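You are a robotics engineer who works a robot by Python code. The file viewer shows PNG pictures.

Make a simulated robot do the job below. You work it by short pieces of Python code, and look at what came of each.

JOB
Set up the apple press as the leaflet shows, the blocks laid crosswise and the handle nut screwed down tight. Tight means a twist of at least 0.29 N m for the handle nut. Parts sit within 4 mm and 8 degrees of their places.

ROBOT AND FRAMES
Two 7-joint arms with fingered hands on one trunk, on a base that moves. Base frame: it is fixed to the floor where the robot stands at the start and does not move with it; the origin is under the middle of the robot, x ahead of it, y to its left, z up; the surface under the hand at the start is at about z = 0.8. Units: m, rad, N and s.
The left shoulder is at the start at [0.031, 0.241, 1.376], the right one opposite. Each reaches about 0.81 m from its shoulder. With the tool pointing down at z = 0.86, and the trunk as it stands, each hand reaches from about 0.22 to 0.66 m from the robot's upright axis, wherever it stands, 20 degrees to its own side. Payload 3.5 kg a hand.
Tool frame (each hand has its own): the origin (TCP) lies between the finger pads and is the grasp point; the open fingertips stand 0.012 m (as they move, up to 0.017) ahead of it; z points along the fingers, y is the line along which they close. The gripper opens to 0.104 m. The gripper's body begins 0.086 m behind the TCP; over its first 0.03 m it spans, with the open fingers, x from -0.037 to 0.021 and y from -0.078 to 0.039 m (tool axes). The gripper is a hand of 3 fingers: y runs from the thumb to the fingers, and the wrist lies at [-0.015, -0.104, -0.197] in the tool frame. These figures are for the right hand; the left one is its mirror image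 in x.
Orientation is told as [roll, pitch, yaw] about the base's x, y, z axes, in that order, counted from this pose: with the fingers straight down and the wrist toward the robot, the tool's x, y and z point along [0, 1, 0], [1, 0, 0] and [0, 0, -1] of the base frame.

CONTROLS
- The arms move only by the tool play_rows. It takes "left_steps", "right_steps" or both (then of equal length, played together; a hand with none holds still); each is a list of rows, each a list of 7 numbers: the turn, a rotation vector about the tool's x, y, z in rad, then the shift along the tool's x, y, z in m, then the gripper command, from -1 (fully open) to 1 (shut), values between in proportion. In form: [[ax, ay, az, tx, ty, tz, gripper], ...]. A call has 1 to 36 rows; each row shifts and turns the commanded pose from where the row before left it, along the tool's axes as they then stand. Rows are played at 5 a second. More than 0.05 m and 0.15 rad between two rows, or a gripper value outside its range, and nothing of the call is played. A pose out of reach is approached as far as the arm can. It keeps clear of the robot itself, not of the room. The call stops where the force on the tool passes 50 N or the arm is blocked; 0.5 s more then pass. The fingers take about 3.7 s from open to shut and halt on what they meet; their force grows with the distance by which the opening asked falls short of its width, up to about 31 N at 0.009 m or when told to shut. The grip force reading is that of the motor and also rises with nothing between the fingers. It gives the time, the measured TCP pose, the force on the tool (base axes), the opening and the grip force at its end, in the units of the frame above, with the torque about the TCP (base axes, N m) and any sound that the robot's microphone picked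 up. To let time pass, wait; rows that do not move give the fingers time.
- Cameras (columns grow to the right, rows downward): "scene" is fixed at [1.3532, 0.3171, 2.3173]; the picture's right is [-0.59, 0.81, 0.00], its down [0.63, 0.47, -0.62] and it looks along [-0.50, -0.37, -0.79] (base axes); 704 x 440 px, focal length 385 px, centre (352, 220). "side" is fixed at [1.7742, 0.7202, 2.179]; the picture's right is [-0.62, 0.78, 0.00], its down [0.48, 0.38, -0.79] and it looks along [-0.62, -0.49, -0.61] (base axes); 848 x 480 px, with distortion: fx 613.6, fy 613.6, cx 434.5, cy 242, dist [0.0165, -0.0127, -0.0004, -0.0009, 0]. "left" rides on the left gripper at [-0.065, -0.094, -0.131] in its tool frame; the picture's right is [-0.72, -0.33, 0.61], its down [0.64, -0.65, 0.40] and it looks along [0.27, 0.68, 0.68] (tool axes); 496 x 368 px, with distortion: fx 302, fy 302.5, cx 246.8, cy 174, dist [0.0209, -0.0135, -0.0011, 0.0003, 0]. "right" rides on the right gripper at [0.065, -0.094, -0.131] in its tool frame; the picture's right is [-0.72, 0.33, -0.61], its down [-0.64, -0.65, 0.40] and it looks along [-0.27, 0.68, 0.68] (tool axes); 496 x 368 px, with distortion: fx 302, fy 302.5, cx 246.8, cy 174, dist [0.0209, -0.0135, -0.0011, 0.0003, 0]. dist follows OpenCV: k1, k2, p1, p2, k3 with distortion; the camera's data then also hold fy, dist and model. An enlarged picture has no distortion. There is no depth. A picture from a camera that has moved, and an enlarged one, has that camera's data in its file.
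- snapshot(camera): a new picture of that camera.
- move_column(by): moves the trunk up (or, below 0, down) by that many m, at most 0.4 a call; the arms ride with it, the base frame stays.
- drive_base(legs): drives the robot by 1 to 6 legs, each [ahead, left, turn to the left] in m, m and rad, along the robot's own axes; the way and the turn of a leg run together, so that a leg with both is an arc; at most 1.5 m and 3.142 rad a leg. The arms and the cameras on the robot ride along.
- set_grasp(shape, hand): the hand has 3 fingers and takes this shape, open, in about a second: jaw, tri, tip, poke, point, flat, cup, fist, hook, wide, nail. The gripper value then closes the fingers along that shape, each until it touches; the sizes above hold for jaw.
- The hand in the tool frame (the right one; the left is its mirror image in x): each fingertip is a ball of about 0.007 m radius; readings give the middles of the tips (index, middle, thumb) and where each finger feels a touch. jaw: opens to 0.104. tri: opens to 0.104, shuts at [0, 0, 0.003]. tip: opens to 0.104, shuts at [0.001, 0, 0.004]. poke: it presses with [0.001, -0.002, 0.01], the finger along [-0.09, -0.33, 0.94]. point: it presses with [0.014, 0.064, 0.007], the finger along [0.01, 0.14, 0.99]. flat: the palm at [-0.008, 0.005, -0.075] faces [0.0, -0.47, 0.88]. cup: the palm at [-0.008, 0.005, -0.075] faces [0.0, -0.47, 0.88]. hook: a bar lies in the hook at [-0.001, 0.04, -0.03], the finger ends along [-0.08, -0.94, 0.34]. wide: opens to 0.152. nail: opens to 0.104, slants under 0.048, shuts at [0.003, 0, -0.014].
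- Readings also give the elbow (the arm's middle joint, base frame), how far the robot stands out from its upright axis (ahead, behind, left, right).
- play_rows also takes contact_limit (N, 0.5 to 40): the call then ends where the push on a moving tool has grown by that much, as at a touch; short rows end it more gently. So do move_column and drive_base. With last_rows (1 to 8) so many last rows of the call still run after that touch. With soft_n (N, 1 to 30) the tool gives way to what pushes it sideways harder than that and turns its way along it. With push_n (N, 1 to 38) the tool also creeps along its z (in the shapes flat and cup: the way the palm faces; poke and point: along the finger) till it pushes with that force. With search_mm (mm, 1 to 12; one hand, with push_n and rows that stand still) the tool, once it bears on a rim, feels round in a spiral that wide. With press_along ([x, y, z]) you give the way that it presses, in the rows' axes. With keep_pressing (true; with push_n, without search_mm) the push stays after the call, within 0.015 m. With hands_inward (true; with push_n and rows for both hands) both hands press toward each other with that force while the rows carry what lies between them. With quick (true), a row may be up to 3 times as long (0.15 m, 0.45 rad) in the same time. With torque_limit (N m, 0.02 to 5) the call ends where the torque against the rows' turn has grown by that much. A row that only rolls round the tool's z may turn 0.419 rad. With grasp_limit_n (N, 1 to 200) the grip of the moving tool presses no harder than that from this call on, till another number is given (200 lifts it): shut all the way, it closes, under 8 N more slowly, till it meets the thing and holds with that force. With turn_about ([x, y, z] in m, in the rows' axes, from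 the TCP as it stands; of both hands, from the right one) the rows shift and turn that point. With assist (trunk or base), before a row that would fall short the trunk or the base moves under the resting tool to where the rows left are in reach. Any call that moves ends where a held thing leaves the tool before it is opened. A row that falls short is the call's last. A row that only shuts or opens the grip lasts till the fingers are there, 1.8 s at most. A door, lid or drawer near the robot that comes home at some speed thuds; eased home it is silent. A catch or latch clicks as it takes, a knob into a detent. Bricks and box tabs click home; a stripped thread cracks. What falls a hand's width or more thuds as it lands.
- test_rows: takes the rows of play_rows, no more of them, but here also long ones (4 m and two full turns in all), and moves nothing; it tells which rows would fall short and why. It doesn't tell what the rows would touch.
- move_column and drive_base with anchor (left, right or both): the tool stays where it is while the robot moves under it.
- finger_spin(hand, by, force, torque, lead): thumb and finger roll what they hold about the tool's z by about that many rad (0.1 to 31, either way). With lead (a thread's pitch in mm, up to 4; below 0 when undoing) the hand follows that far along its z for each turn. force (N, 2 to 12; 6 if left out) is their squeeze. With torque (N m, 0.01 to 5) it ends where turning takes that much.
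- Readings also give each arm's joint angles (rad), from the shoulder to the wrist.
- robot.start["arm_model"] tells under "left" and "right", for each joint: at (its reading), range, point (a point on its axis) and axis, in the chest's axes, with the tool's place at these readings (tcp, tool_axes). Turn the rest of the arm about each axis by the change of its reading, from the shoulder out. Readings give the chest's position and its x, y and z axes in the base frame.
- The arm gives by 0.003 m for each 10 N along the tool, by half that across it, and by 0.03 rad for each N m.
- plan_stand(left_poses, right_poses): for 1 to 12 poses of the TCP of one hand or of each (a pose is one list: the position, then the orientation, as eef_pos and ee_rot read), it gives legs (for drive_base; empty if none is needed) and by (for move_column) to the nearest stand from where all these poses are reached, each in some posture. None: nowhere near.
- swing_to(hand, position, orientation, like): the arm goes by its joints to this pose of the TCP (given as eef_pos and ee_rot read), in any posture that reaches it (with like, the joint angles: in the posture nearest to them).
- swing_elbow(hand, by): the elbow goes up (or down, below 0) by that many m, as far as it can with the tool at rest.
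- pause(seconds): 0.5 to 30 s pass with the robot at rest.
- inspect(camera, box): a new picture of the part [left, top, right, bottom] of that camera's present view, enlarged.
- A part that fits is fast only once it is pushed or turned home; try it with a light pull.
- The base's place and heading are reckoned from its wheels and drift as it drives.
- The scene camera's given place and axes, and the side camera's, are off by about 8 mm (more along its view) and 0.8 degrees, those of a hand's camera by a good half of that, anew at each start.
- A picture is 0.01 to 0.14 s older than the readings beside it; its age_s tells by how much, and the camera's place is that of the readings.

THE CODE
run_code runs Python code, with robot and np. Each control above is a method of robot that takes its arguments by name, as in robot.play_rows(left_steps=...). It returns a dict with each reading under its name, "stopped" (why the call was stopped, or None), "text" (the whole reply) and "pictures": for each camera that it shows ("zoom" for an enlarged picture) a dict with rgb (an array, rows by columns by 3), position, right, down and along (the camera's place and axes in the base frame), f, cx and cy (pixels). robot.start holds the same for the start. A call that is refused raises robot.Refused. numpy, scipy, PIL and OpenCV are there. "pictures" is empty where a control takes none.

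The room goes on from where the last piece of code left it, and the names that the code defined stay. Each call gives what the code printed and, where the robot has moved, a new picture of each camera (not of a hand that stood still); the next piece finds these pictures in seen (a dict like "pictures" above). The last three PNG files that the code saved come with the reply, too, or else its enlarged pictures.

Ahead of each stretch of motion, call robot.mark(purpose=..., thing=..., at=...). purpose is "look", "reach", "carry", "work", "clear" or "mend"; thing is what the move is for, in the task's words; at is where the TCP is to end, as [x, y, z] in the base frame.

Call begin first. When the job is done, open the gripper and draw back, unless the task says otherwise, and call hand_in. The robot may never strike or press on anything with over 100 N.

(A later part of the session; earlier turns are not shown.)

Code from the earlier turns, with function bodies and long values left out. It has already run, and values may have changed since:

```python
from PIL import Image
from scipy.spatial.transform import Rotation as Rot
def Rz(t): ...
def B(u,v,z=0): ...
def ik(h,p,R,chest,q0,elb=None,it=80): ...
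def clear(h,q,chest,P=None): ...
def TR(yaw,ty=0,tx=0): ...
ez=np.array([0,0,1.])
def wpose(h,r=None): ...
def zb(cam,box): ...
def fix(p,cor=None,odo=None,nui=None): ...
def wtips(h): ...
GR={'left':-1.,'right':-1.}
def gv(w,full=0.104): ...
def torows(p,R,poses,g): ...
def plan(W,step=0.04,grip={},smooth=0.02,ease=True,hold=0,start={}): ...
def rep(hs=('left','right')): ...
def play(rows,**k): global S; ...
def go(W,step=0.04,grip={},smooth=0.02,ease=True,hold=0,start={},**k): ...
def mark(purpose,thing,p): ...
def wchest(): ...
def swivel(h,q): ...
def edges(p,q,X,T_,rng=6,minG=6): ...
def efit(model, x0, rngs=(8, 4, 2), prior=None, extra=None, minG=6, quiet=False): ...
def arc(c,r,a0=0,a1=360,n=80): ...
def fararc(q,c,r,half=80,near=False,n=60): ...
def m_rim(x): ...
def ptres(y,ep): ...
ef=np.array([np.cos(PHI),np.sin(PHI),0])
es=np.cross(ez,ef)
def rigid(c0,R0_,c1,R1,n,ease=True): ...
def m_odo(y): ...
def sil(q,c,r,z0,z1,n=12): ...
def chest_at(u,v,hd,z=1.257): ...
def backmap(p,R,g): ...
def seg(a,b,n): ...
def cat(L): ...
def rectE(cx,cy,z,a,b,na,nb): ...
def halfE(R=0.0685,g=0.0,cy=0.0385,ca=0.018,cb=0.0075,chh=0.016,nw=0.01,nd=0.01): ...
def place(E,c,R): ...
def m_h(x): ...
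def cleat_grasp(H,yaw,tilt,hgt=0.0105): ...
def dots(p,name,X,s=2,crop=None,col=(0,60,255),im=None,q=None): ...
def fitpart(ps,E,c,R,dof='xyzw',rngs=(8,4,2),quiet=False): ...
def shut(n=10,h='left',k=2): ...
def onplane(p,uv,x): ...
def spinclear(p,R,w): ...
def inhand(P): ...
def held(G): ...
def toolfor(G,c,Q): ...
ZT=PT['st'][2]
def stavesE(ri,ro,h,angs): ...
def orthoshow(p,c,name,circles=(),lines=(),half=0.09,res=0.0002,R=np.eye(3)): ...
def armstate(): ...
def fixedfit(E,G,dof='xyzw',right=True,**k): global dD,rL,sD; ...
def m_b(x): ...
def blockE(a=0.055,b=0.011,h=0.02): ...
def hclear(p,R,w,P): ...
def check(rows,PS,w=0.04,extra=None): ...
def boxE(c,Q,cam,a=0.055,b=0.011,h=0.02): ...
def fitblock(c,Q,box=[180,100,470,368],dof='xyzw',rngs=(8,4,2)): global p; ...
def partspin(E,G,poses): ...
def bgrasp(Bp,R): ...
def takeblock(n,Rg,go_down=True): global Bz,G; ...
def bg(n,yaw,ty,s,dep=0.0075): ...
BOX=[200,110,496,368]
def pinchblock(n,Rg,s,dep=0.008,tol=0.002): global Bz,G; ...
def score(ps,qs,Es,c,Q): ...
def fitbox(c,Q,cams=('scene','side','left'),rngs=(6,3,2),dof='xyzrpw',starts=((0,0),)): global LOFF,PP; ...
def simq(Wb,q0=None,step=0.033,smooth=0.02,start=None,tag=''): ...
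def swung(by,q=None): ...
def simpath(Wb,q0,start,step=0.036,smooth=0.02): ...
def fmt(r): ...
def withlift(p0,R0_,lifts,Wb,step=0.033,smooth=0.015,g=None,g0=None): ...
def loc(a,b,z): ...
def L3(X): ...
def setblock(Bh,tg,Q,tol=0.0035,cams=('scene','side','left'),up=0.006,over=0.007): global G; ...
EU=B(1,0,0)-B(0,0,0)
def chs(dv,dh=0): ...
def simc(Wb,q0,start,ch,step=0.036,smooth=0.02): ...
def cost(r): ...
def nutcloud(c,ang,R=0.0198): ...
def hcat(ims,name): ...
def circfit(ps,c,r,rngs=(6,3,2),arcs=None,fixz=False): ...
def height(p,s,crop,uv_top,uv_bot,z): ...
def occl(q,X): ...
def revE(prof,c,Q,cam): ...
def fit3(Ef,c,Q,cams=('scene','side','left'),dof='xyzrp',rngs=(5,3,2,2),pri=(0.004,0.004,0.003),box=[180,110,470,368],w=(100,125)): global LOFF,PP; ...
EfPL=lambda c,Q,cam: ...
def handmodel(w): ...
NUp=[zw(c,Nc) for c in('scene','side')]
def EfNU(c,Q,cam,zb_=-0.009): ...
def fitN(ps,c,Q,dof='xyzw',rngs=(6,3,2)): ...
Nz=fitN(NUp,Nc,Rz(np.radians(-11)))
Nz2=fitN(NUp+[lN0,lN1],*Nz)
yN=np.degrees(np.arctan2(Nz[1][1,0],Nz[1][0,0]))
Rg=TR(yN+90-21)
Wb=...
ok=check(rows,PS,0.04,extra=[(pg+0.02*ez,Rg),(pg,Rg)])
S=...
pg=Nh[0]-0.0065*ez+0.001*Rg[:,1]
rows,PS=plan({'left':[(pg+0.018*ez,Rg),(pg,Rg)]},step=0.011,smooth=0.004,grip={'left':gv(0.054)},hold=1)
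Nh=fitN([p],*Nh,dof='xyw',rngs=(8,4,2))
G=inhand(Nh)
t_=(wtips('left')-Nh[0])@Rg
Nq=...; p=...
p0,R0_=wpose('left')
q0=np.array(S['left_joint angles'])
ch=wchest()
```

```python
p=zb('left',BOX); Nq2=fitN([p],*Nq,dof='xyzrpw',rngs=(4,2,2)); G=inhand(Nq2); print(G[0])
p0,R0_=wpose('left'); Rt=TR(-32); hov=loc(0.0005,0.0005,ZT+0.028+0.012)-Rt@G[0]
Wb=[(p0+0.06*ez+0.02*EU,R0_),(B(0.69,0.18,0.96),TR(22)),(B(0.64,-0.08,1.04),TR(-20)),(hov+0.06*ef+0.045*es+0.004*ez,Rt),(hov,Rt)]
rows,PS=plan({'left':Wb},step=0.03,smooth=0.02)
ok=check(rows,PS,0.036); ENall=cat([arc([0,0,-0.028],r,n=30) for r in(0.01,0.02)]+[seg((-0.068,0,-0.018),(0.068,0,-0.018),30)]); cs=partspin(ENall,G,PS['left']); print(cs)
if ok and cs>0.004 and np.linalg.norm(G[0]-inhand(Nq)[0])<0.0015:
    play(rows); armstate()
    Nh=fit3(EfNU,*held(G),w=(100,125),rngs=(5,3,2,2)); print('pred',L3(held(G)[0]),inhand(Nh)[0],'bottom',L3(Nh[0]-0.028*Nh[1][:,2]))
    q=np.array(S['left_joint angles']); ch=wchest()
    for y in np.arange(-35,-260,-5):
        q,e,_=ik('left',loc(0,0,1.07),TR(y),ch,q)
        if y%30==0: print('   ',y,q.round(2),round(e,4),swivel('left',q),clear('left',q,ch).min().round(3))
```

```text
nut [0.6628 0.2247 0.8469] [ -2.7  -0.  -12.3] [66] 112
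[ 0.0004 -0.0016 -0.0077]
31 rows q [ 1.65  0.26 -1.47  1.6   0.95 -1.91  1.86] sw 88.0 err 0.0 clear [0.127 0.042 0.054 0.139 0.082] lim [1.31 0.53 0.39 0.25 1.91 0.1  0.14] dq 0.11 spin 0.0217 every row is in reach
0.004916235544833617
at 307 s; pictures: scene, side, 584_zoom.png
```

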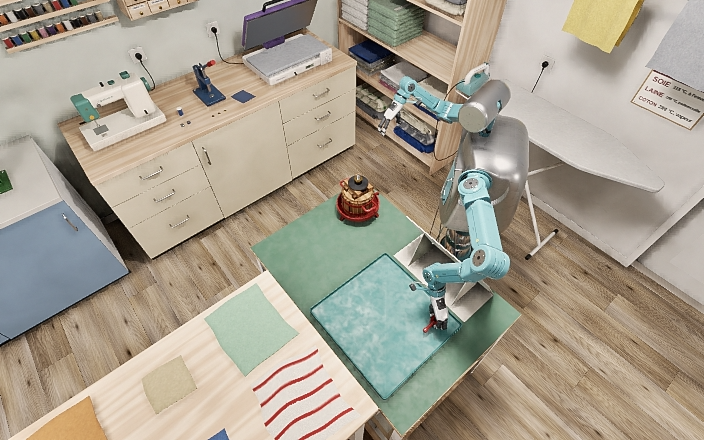

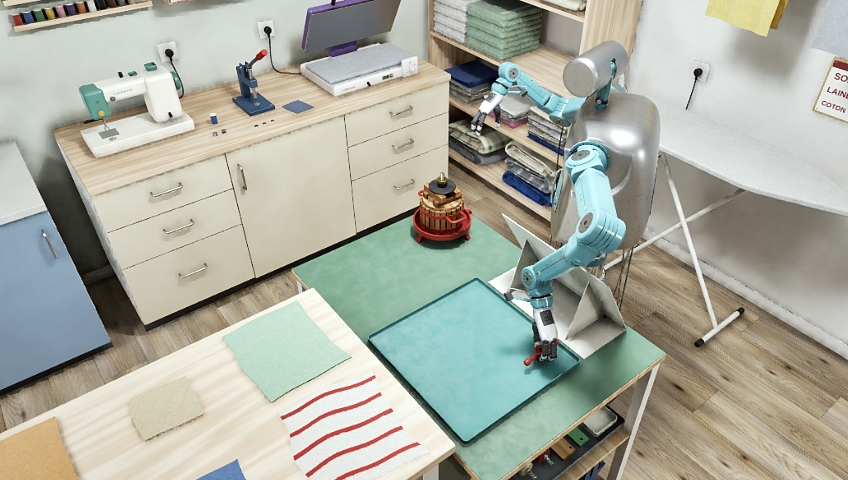

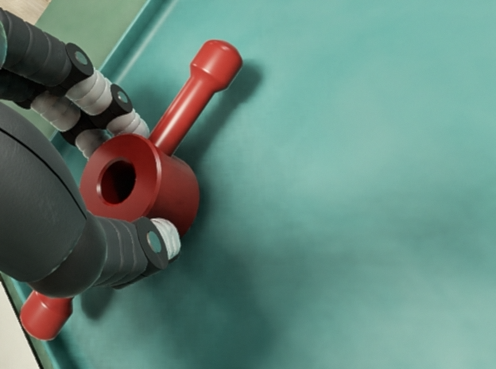

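```python
play(rows); armstate()
Nh=fit3(EfNU,*held(G),w=(100,125),rngs=(6,3,2,2)); Nh=fit3(EfNU,*Nh,w=(100,125),rngs=(4,3,2,2)); print('pred',L3(held(G)[0]),inhand(Nh)[0],'bottom',L3(Nh[0]-0.028*Nh[1][:,2]))
q=np.array(S['left_joint angles']); ch=wchest()
for y in np.arange(-35,-260,-5):
    q,e,_=ik('left',loc(0,0,1.07),TR(y),ch,q)
    if y%30==0: print('   ',y,q.round(2),round(e,4),swivel('left',q),clear('left',q,ch).min().round(3))
```

```text
t 313.4 stopped None
left [ 0.3632 -0.3796  1.0875] [ -0.1   0.3 -31.9] F [-0.1, -0.4, -1.8] T [0.0, -0.01, 0.01] w 0.0295 gf 14.1 q [1.744, 0.267, -1.585, 1.587, 1.051, -1.819, 1.902]
   left_touch: [[-0.0074, 0.0155, 0.0043], [0.0086, 0.0167, 0.0041], [0.0012, -0.0214, 0.0029]]
   left joints allow a turn about the tool's z of: [2.967, -1.222]
swivel 95.3 clear [0.154 0.182 0.279 0.363 0.276] chest [0.0977, 0.0765, 1.2589]
ef,es,z [0.0068 0.0009 1.0957] axis tilt(ef,es) deg [2.4 2.2] yaw -102.0 left offset [-0.0015 -0.0003 -0.0001] inl [80, 69, 69] / 112
ef,es,z [0.0069 0.0006 1.0955] axis tilt(ef,es) deg [2.5 2.2] yaw -102.0 left offset [-0.0012 -0.0001 -0.0003] inl [79, 66, 69] / 112
pred [ 0.0045 -0.0002  1.0953] [ 0.0018  0.0005 -0.008 ] bottom [ 0.0057 -0.0005  1.0676]
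    -60 [ 1.72  0.43 -1.62  1.78  0.98 -1.52  1.55] 0.0 95.2 0.148
    -90 [ 1.71  0.58 -1.6   1.81  1.08 -1.17  1.  ] 0.0 93.2 0.144
    -120 [ 1.67  0.63 -1.55  1.68  1.45 -0.96  0.21] 0.0 90.3 0.14
    -150 [ 1.6   0.55 -1.44  1.4   1.86 -1.12 -0.62] 0.0 84.2 0.131
    -180 [ 1.59  0.35 -1.37  1.02  2.03 -1.48 -1.26] 0.0 80.1 0.128
    -210 [ 1.65  0.   -1.41  0.4   2.02 -1.89 -1.94] 0.0 82.1 0.143
    -240 [ 1.7  -0.23 -1.76  0.07  2.13 -1.99 -2.56] 0.0537 -77.2 0.162
at 313 s; pictures: scene, left, side, z1.png
```

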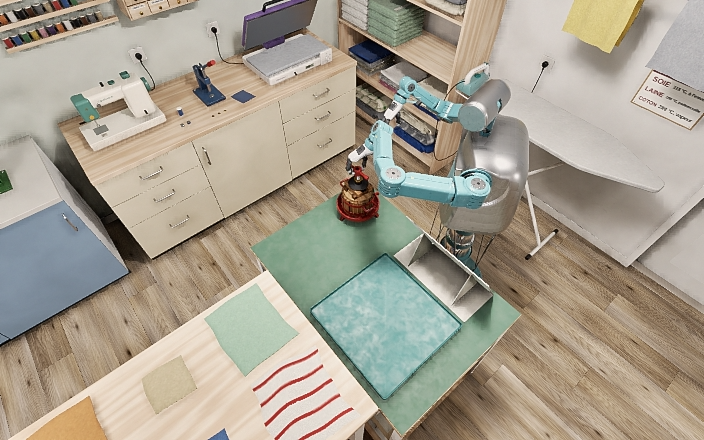

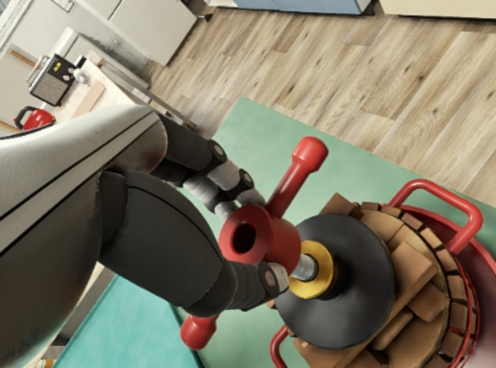

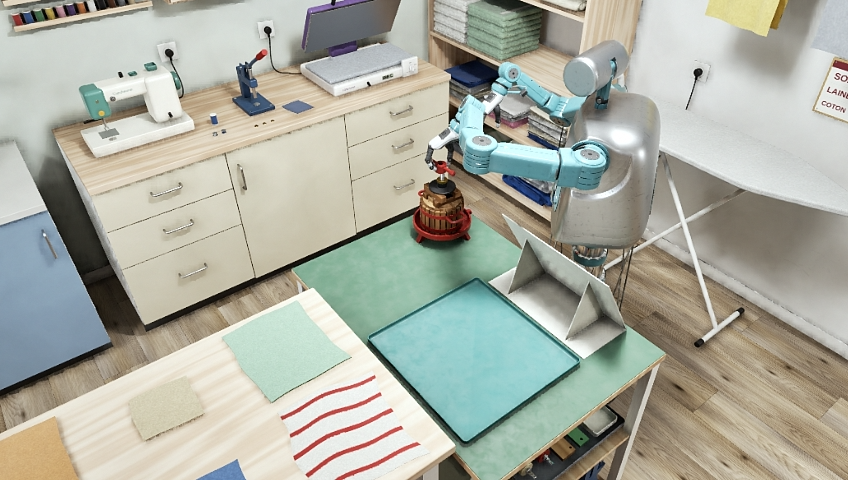

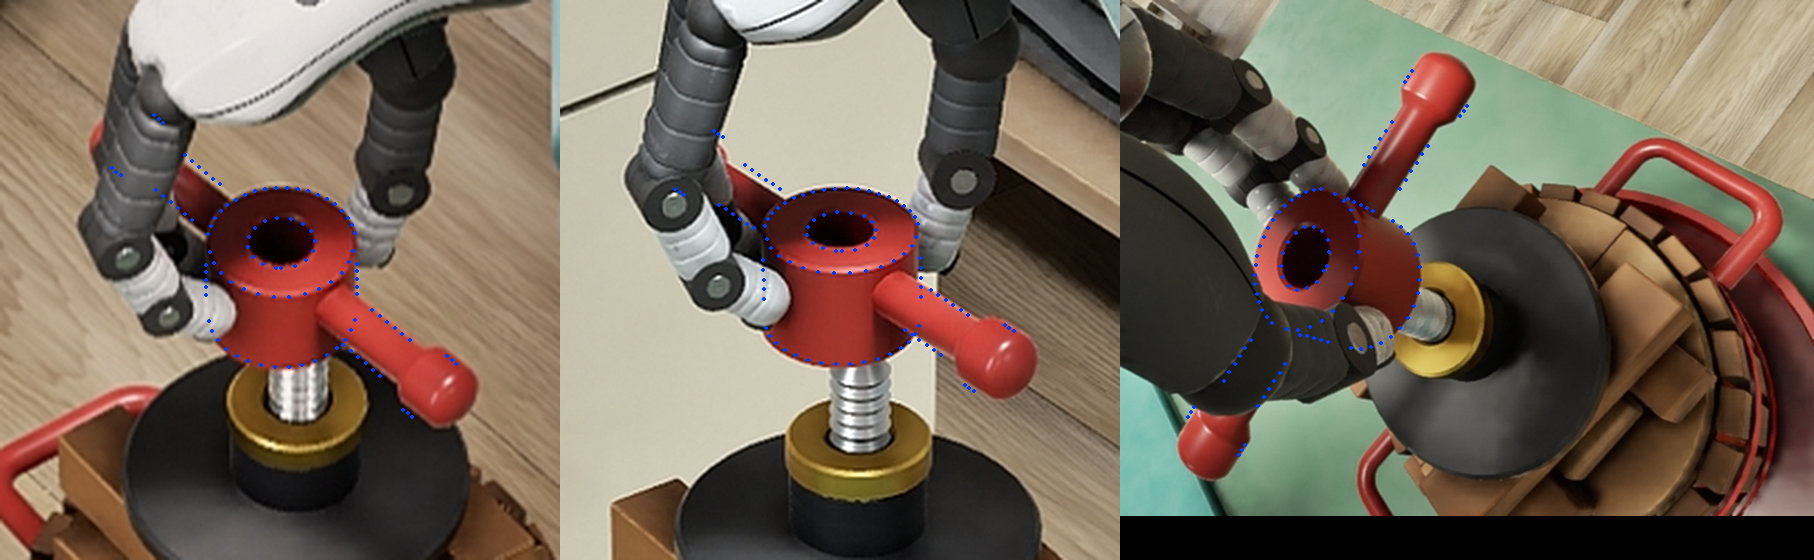

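```python
def EfNUp(c,Q,cam,zb_=-0.008,rb=0.006,rk=0.009,h=0.0275,rf=0.0197):
    PR=[(0.0088,-0.0006,'all',16),(rf,-0.0008,'far',20),(0.0192,-0.0002,'near',14),(0.0198,-h,'near',16)]
    L=[revE(PR,c,Q,cam)]; v=Q.T@(cam-c)-[0,0,zb_]; n=np.cross([1,0,0],v); n/=np.linalg.norm(n); o=np.array([0,0,zb_])
    for sx in(1,-1):
        for sn in(1,-1):
            L.append(seg(o+[sx*0.027,0,0]+sn*rb*n,o+[sx*0.047,0,0]+sn*rb*n,6)); L.append(seg(o+[sx*0.055,0,0]+sn*rk*n,o+[sx*0.062,0,0]+sn*rk*n,4))
    m=np.cross([0,0,1],v); m/=np.linalg.norm(m)
    for s in(1,-1): L.append(seg(s*0.02*m+[0,0,-0.006],s*0.02*m+[0,0,-0.024],5))
    return cat(L)
QQ=[fix(p) for p in NUp]; par0=np.array([-0.008,0.006,0.009,0.028,0.02])
x=efit(lambda x:[(p,q,*place(EfNUp(*Nz,q['position'],*(par0+x[4:])),Nz[0]+x[:3],Rz(10*x[3])@Nz[1])) for p,q in zip(NUp,QQ)],np.zeros(9),(3,2,2),quiet=True); NPAR=par0+x[4:]; print(NPAR,Nz[0]+x[:3])
EfNU=lambda c,Q,cam:EfNUp(c,Q,cam,*NPAR)
for cams in (('scene','side'),('scene','side','left')):
    Nh2=fit3(EfNU,Nh[0],Rz(np.radians(-101)),cams=cams,rngs=(5,3,2,2)); print(inhand(Nh2)[0],'bottom',L3(Nh2[0]-0.028*Nh2[1][:,2]))
```

```text
[-0.0098  0.0059  0.0089  0.029   0.0201] [0.6643 0.2232 0.8327]
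ef,es,z [0.0073 0.0009 1.0965] axis tilt(ef,es) deg [0.7 0.8] yaw -101.0 left offset [0. 0. 0.] inl [94, 90] / 116
[ 0.0021  0.0009 -0.009 ] bottom [0.007  0.0005 1.0685]
ef,es,z [0.007  0.0005 1.0959] axis tilt(ef,es) deg [1.3 1.5] yaw -101.0 left offset [-0.0003  0.     -0.0016] inl [102, 94, 77] / 116
[ 0.0017  0.0006 -0.0084] bottom [ 0.0063 -0.0003  1.0679]
at 313 s; pictures: z1.png
```

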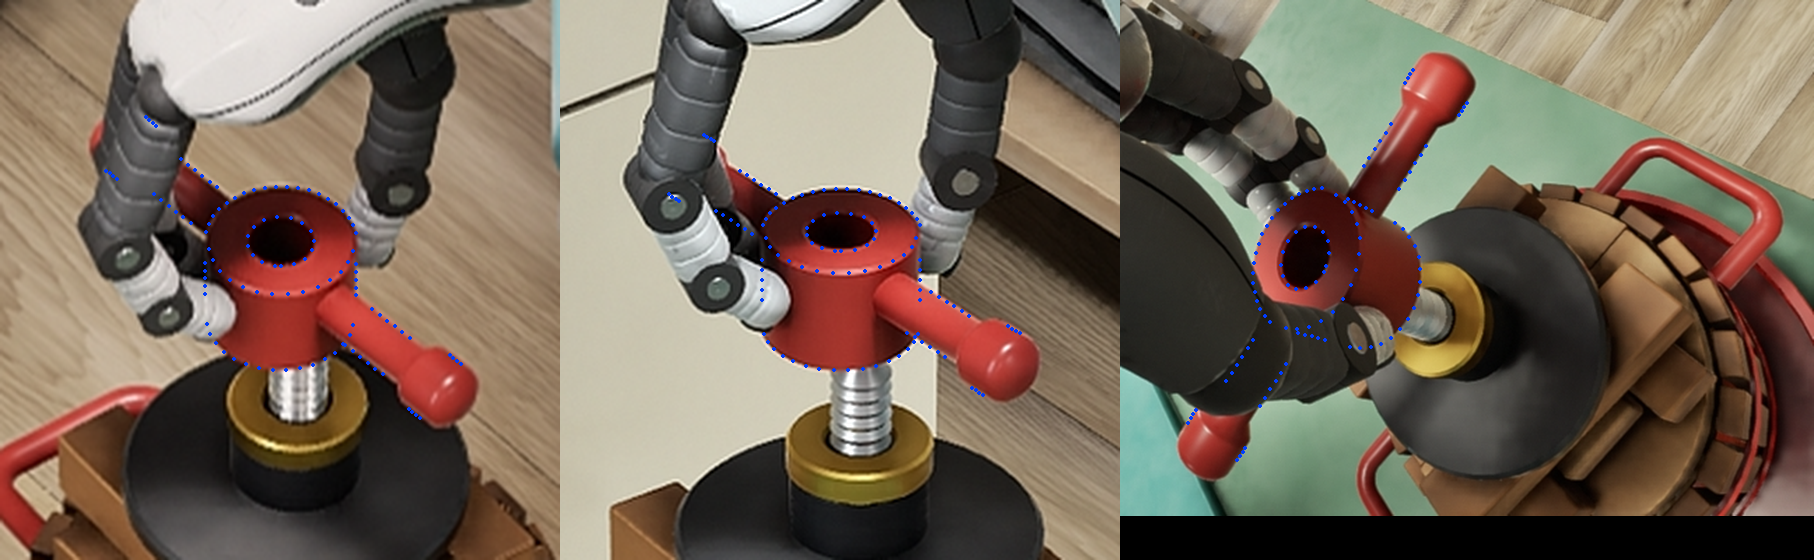

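```python
def level(Q):
    a=np.cross(Q[:,2],ez); return Rot.from_rotvec(a).as_matrix()
AX=loc(0.0005,0.0003,0)
Nh=(Nh2[0],Rot.from_rotvec(0.2*np.cross(Nh2[1][:,2],ez)).as_matrix()@Nh2[1]); G=inhand(Nh); QN=level(Nh[1])@Nh[1]
go({'left':[toolfor(G,AX+(ZT+0.029+0.002)*ez,QN)]},step=0.005,hold=1)
Nh=fit3(EfNU,*held(G),rngs=(5,3,2,2)); G=inhand(Nh); bt=Nh[0]-0.029*Nh[1][:,2]; print('bottom',L3(bt)); d=(AX-(bt+Nh[0])/2)*[1,1,0]
if np.linalg.norm(d)<0.003:
    p0=wpose('left')[0]
    go({'left':[(p0+d-0.002*ez,None),(p0+d-0.016*ez,None)]},step=0.0018,smooth=0,ease=False,contact_limit=4)
    Nh=fit3(EfNU,*held(G),rngs=(5,3,2,2)); G=inhand(Nh); print('bottom',L3(Nh[0]-0.029*Nh[1][:,2]),G[0])
```

```text
t 314.7 stopped None
left [ 0.3588 -0.378   1.0787] [  1.5  -0.4 -31.9] F [-0.3, -0.8, -3.9] T [-0.01, -0.01, -0.03] w 0.0295 gf 13.9 q [1.787, 0.237, -1.665, 1.581, 1.101, -1.789, 1.941]
   left_touch: [[-0.0064, 0.0161, 0.0035], [0.0089, 0.0171, 0.003], [0.001, -0.021, 0.0027]]
   left joints allow a turn about the tool's z of: [2.967, -1.222]
ef,es,z [0.0008 0.0013 1.087 ] axis tilt(ef,es) deg [0.1 0.3] yaw -100.9 left offset [-0.0003  0.0014 -0.0002] inl [101, 92, 81] / 116
bottom [0.0008 0.0012 1.058 ]
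t 316.9 stopped stopped in row 8 (left hand): the force on the tool changed by as much as was asked; the commanded pose now lies on the row's line, as far along as the tool got
left [ 0.3575 -0.3781  1.0713] [  1.3  -0.3 -31.9] F [2.1, 2.0, -2.6] T [0.05, 0.02, 0.01] w 0.0303 gf 13.9 q [1.77, 0.236, -1.67, 1.576, 1.087, -1.782, 1.946]
   left_touch: [[-0.0067, 0.0158, 0.0046], [0.0072, 0.0171, 0.0037], [0.0012, -0.0207, 0.0027]]
   left joints allow a turn about the tool's z of: [2.967, -1.222]
   stopped in row 8 (left hand): the force on the tool changed by as much as was asked; the commanded pose now lies on the row's line, as far along as the tool got
ef,es,z [0.0009 0.0014 1.0785] axis tilt(ef,es) deg [0.5 1. ] yaw -100.9 left offset [-0.0002 -0.0003 -0.0006] inl [90, 76, 77] / 116
bottom [0.0006 0.0009 1.0495] [ 0.003   0.0003 -0.0071]
at 317 s; pictures: scene, left, side, z1.png
```

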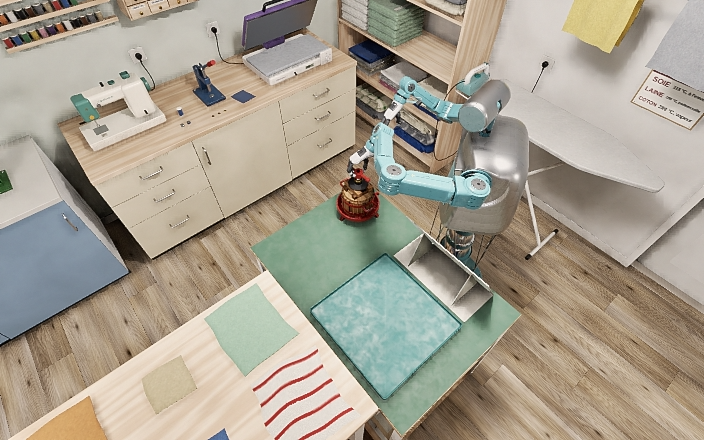

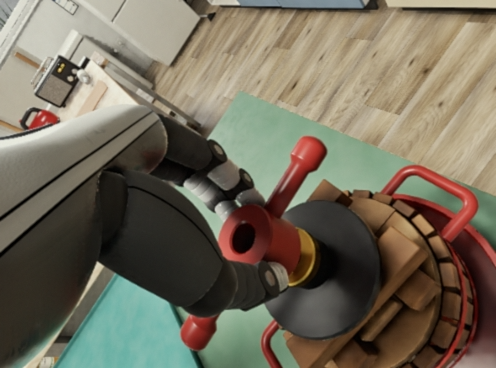

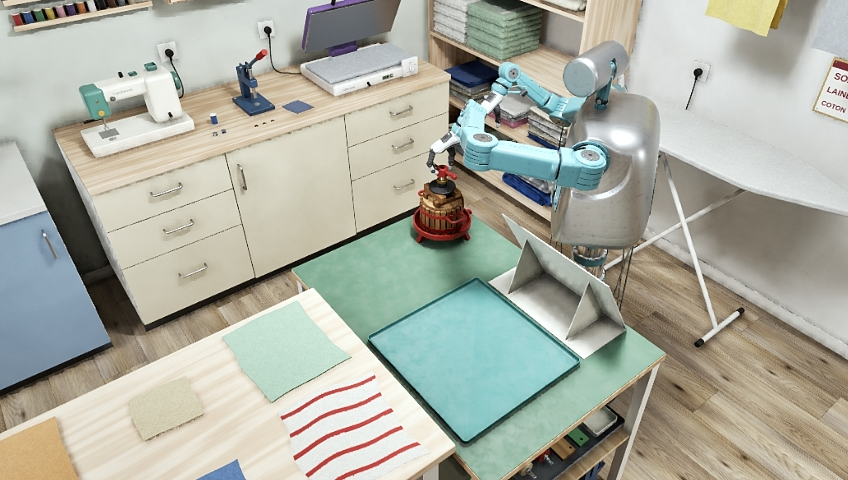

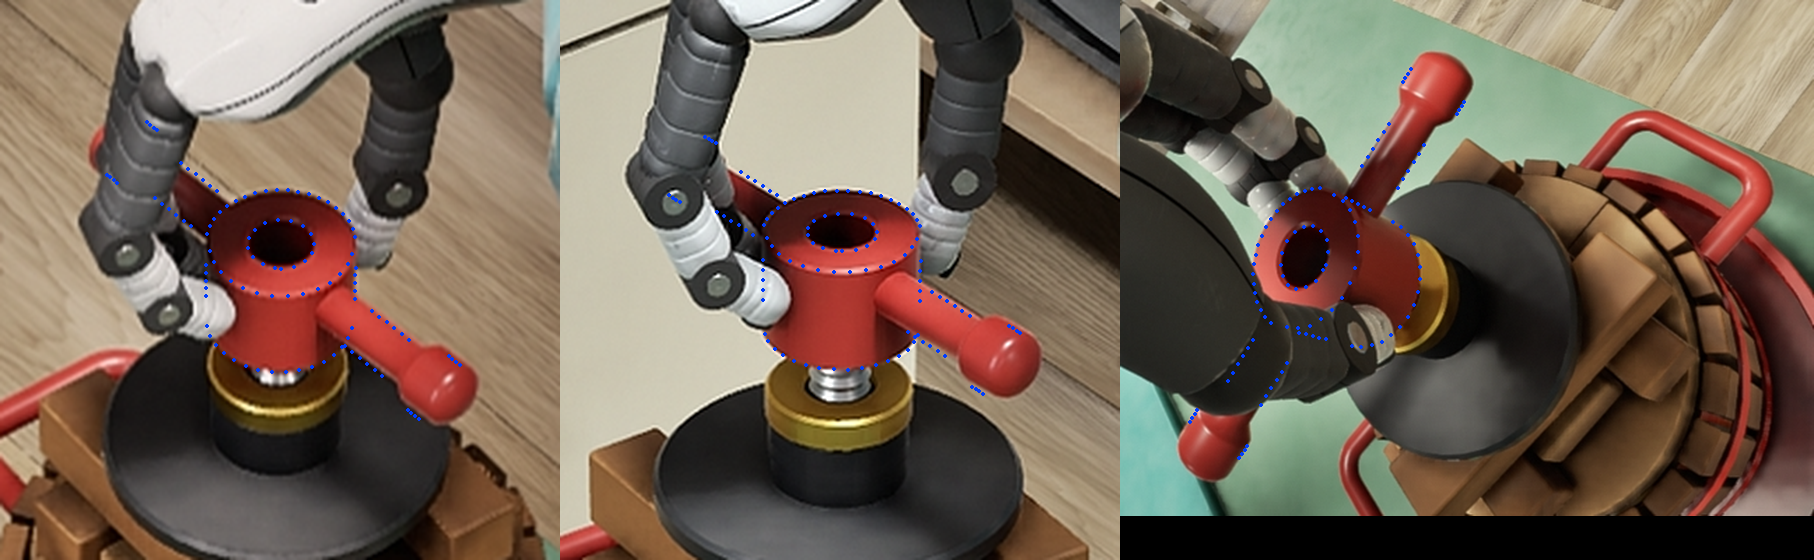

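```python
mark('work','handle nut',loc(0,0,1.068))
p0,R0_=wpose('left'); d=R0_.T@np.array([0.0008,0.0008,0]); dn=[float(x) for x in R0_.T@(-ez)]
play({'left':[[0,0,0,*map(float,d),1]]+[[0,0,0,0,0,0,1]]*4},push_n=3,press_along=dn)
Nh=fit3(EfNU,*held(G),rngs=(5,3,2,2),dof='xyzrpw'); G=inhand(Nh); print('bottom',L3(Nh[0]-0.029*Nh[1][:,2]),G[0])
```

```text
t 318.0 stopped None
left [ 0.3574 -0.3777  1.0711] [  1.3  -0.3 -31.9] F [1.7, -0.8, -0.5] T [0.0, 0.01, 0.02] w 0.0304 gf 14.2 q [1.77, 0.237, -1.67, 1.581, 1.086, -1.782, 1.95]
   left_mean force: [1.97, -0.86, -0.5]
   left_touch: [[-0.0069, 0.0161, 0.0034], [0.0077, 0.0168, 0.0041], [0.0011, -0.0212, 0.0026]]
   right_mean force: [0.03, 0.14, -0.28]
   left joints allow a turn about the tool's z of: [2.967, -1.222]
ef,es,z [0.0011 0.0013 1.0786] axis tilt(ef,es) deg [0.9 0.3] yaw -100.2 left offset [-0.0007 -0.0001 -0.0002] inl [98, 92, 79] / 116
bottom [0.0007 0.0012 1.0496] [ 0.0027  0.0008 -0.0074]
at 318 s; pictures: scene, side, z1.png
```

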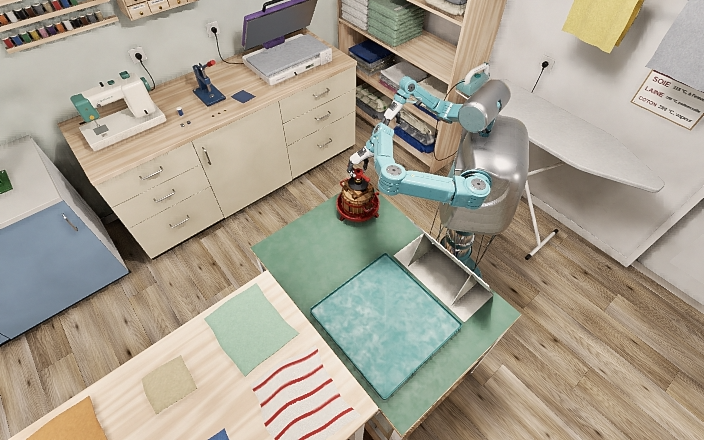

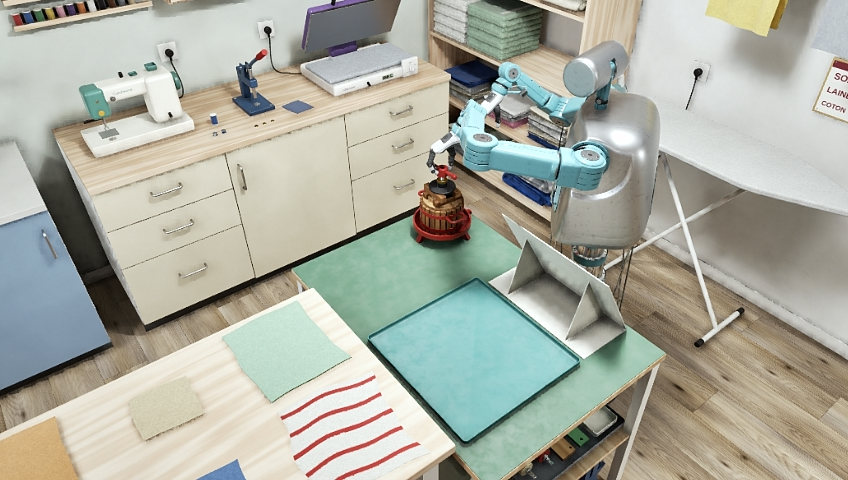

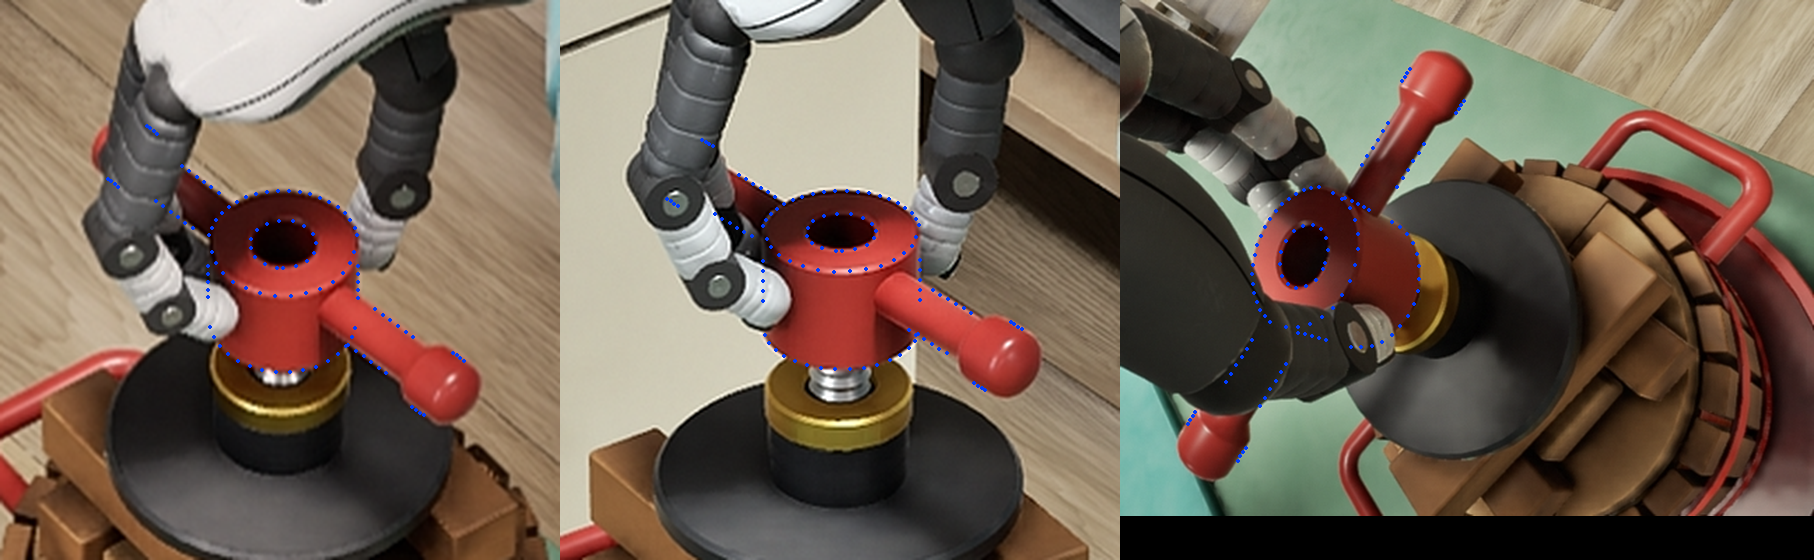

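```python
NLOG=[(-100.2,Nh[0][2])]
def twist(ang,step=0.145,piv=(0.0018,-0.0012,0.0035),lead=0.004,shift=None,hold=0,**k):
    R=wpose('left')[1]; dn=R.T@(-ez); n=int(np.ceil(abs(ang)/step)); a=ang/n
    rows=[[*map(float,dn*a),*map(float,dn*a*lead/2/np.pi),GR['left']] for i in range(n)]
    if shift is not None: rows[0][3:6]=[float(x) for x in np.array(rows[0][3:6])+R.T@shift]
    if 'push_n' in k: k['press_along']=[float(x) for x in dn]
    play({'left':rows+[[0,0,0,0,0,0,GR['left']]]*hold},turn_about=list(piv),**k)
twist(np.radians(74),push_n=4,torque_limit=0.2,shift=np.array([0.0005,0,0]))
Nh=fit3(EfNU,*held(G),rngs=(5,3,2,2),dof='xyzrpw'); G=inhand(Nh); print('bottom',L3(Nh[0]-0.029*Nh[1][:,2]),G[0])
```

```text
t 320.4 stopped None
left [ 0.3567 -0.3765  1.0692] [   1.5   -0.3 -105.7] F [-0.1, -1.0, 0.8] T [0.01, 0.0, 0.05] w 0.0306 gf 15.1 q [1.712, 0.613, -1.604, 1.778, 1.215, -1.026, 0.646]
   left_touch: [[-0.0071, 0.0162, 0.0041], [0.0082, 0.0168, 0.0043], [-0.0005, -0.0207, 0.0038]]
   left joints allow a turn about the tool's z of: [1.92, -2.618]
ef,es,z [0.0009 0.0012 1.0779] axis tilt(ef,es) deg [ 0.1 -1. ] yaw -172.4 left offset [-0.0008  0.0018 -0.0009] inl [85, 85, 74] / 116
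bottom [0.0009 0.0017 1.0489] [ 0.0024 -0.001  -0.0086]
at 320 s; pictures: scene, left, side, z1.png
```

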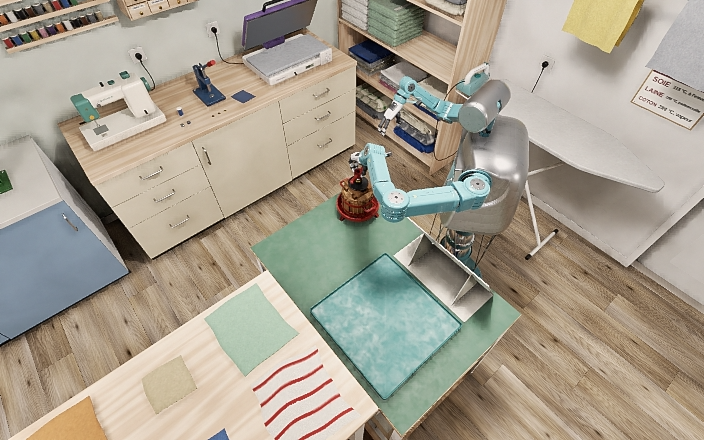

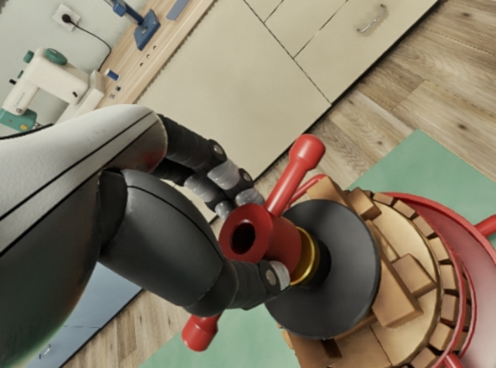

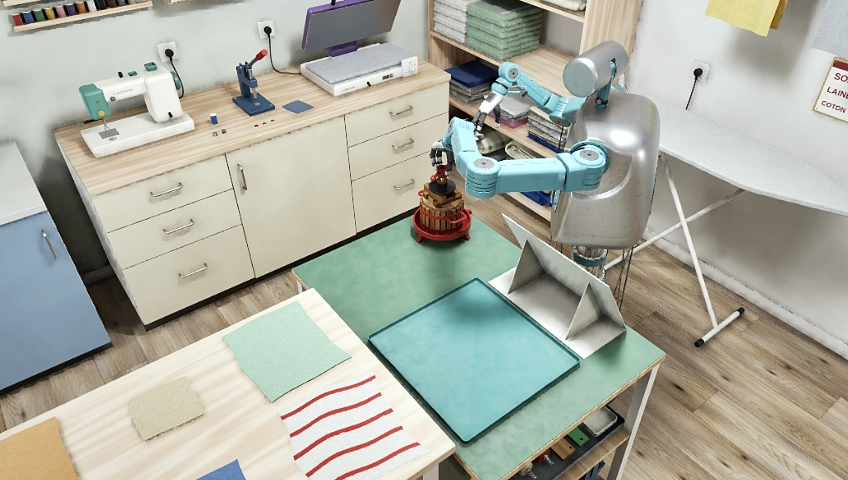

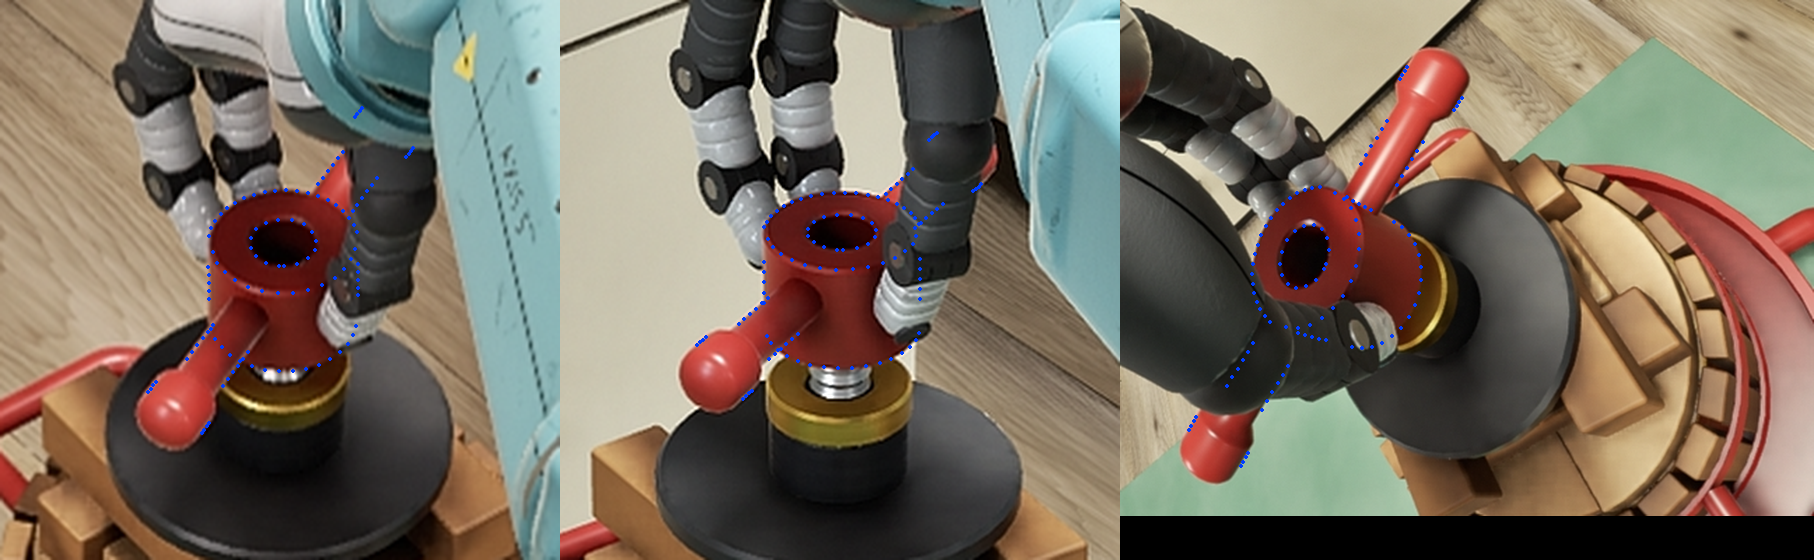

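```python
NLOG.append((-172.4,Nh[0][2]))
twist(np.radians(74),push_n=4,torque_limit=0.2)
Nh=fit3(EfNU,*held(G),rngs=(5,3,2,2),dof='xyzrpw'); G=inhand(Nh); print('bottom',L3(Nh[0]-0.029*Nh[1][:,2]),G[0]); Image.open('z1.png').save('z2.png')
if S['stopped'] is None:
    p0=wpose('left')[0]; go({'left':[(p0+0.0035*ez,None)]},step=0.001,smooth=0,ease=False,hold=2)
    Nh2=fit3(EfNU,*Nh,rngs=(5,3,2,2),dof='xyzrpw')
```

```text
t 322.6 stopped None
left [ 0.3557 -0.3735  1.0678] [   1.5   -0.6 -179.8] F [-0.9, -0.3, 1.9] T [-0.01, -0.01, 0.04] w 0.0303 gf 14.3 q [1.56, 0.382, -1.335, 1.087, 2.005, -1.456, -1.239]
   left_touch: [[-0.0078, 0.016, 0.0041], [0.0077, 0.0167, 0.0039], [-0.0005, -0.0217, 0.0023]]
   left joints allow a turn about the tool's z of: [0.698, -4.014]
ef,es,z [0.0016 0.0017 1.0773] axis tilt(ef,es) deg [-0.3 -0.6] yaw 113.5 left offset [-0.0009  0.0004  0.0002] inl [15, 53, 78] / 116
bottom [0.0018 0.002  1.0483] [ 0.0025 -0.0041 -0.0095]
t 323.8 stopped None
left [ 0.3568 -0.3736  1.0692] [   1.4   -0.4 -179.5] F [-1.3, 0.2, -7.2] T [0.03, -0.04, -0.02] w 0.0302 gf 13.9 q [1.564, 0.38, -1.333, 1.087, 2.002, -1.457, -1.232]
   left_mean force: [-0.88, -0.72, -5.79]
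   left_touch: [[-0.0067, 0.0162, 0.0036], [0.0068, 0.0178, 0.0036], [-0.0009, -0.0207, 0.0028]]
   right_mean force: [0.0, 0.14, -0.09]
   left joints allow a turn about the tool's z of: [0.698, -4.014]
ef,es,z [0.0008 0.0012 1.0765] axis tilt(ef,es) deg [-0.1  1.9] yaw 114.1 left offset [-0.0007  0.0013 -0.0001] inl [16, 56, 78] / 116
at 324 s; pictures: scene, left, side, z2.png, z1.png
```

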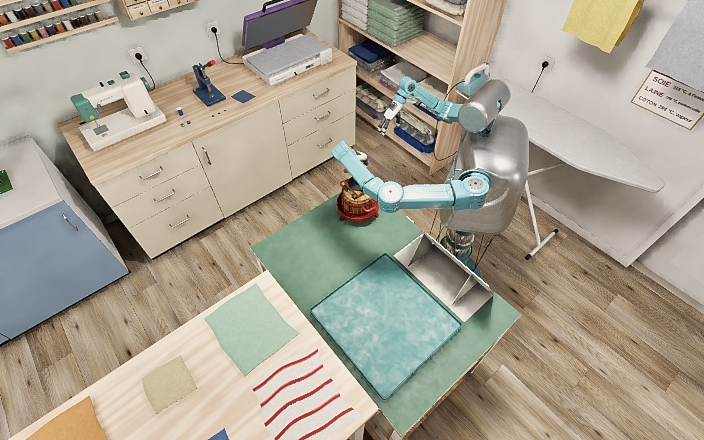

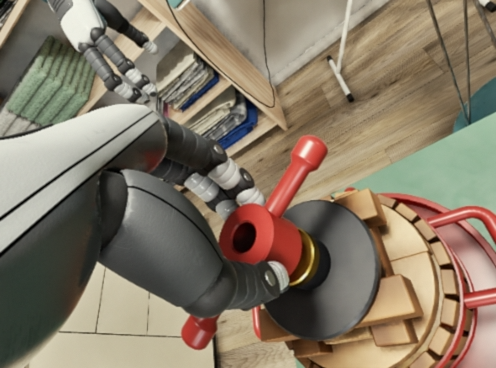

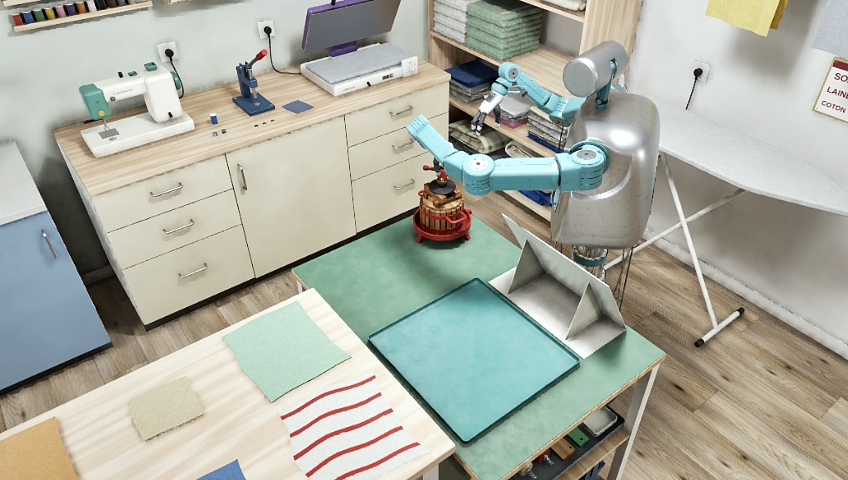

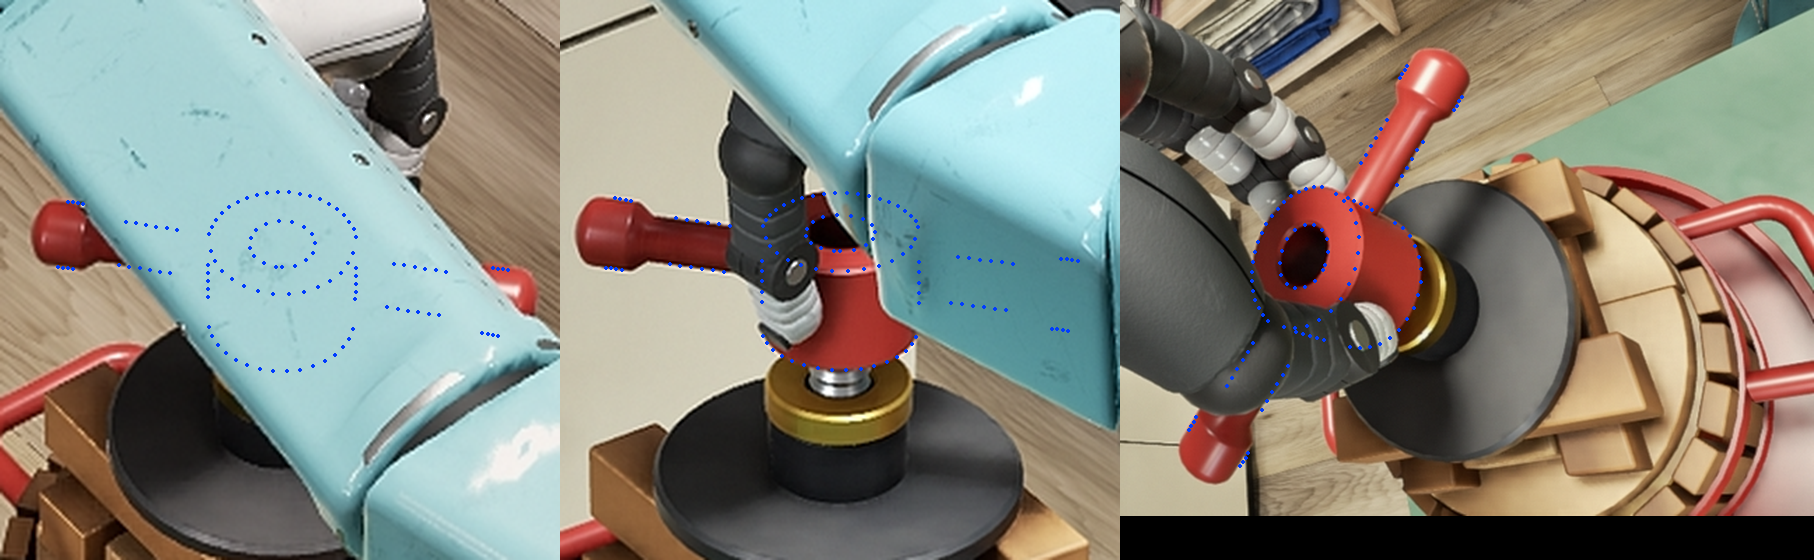

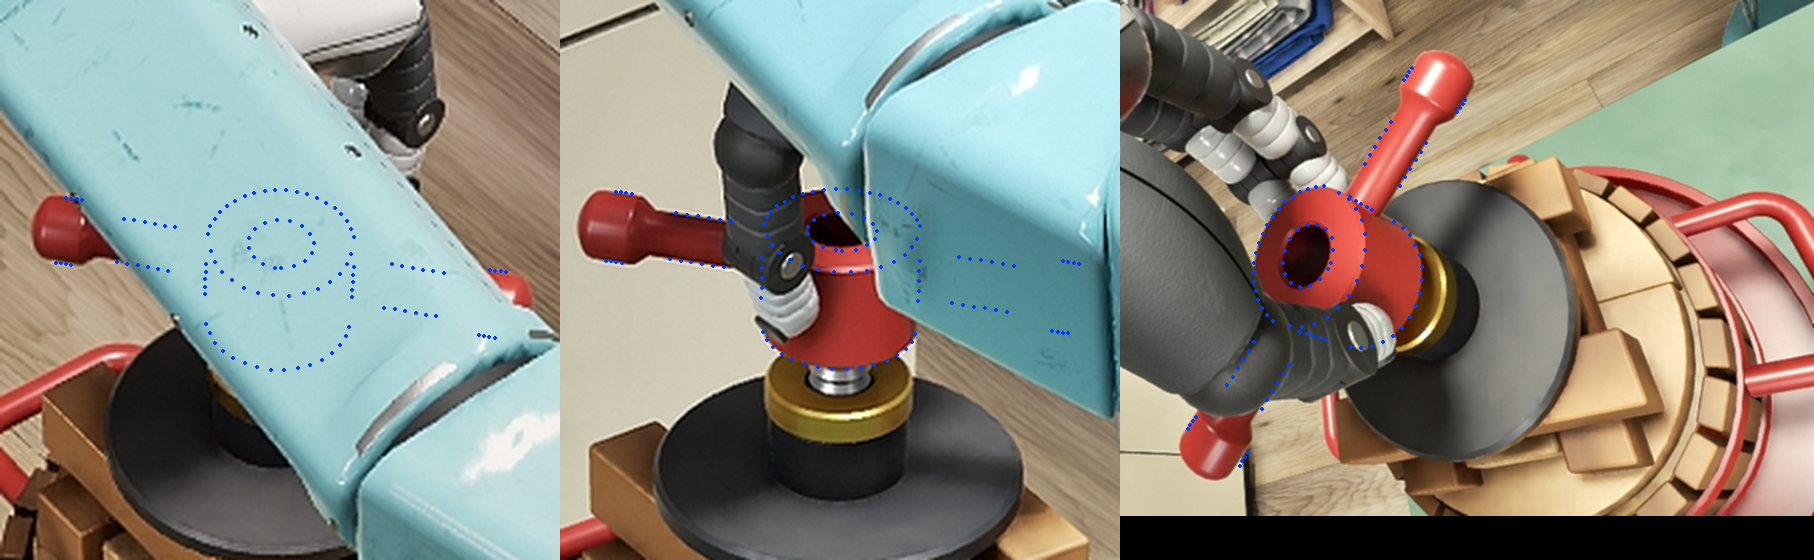

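```python
AX=loc(0.001,0.001,0); TPT=np.array([-0.014,0.063,0.0]); Rc=TR(-80,0,14)
def cpos(a,z,r=0.044): return AX+r*np.array([np.cos(np.radians(a)),np.sin(np.radians(a)),0])+z*ez-Rc@TPT
p0,R0_=wpose('left'); a0=-66.5+48
Wb=[(p0+0.038*ez,TR(-170)),(cpos(a0,1.077+0.007+0.012),Rc)]
rows,PS=withlift(p0,R0_,[0.008,0.024],Wb,step=0.042,smooth=0.006,g=gv(0.08),g0=gv(0.05))
ex=[(cpos(a0-a,1.064),Rc) for a in np.arange(0,400,25)]
ok=check(rows,PS,0.05,extra=ex); print(L3([a for a,b in PS['left'][:5]]))
if ok:
    mark('clear','handle nut',p0+0.03*ez); play({'left':[[0,0,0,0,0,0,gv(0.05)]]*2})
    mark('reach','handle nut',cpos(a0,1.064)); play(rows)
    S=robot.set_grasp(shape='point',hand='left'); GR['left']=-1; rep(['left']); print(S['left_fingertips'],L3(wtips('left')))
    Nh=fit3(EfNU,AX+1.077*ez,Rz(np.radians(113.5)),cams=('scene','side'),rngs=(5,3,2,2),dof='xyzrpw',w=(130,165))
```

```text
33 rows q [ 1.84  0.62 -1.68  1.74  1.38 -1.31  0.99] sw 97.5 err 0.0 clear [0.125 0.147 0.191 0.226 0.168] lim [1.07 0.78 0.88 0.45 0.84 0.52 1.71] dq 0.17 spin 0.0008 every row is in reach
[[-0.0021  0.0028  1.0772]
 [-0.0021  0.0028  1.0932]
 [-0.0021  0.0028  1.1011]
 [-0.001   0.0048  1.1073]
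 [ 0.0016  0.0095  1.1077]]
at 324 s; pictures: scene, side
```

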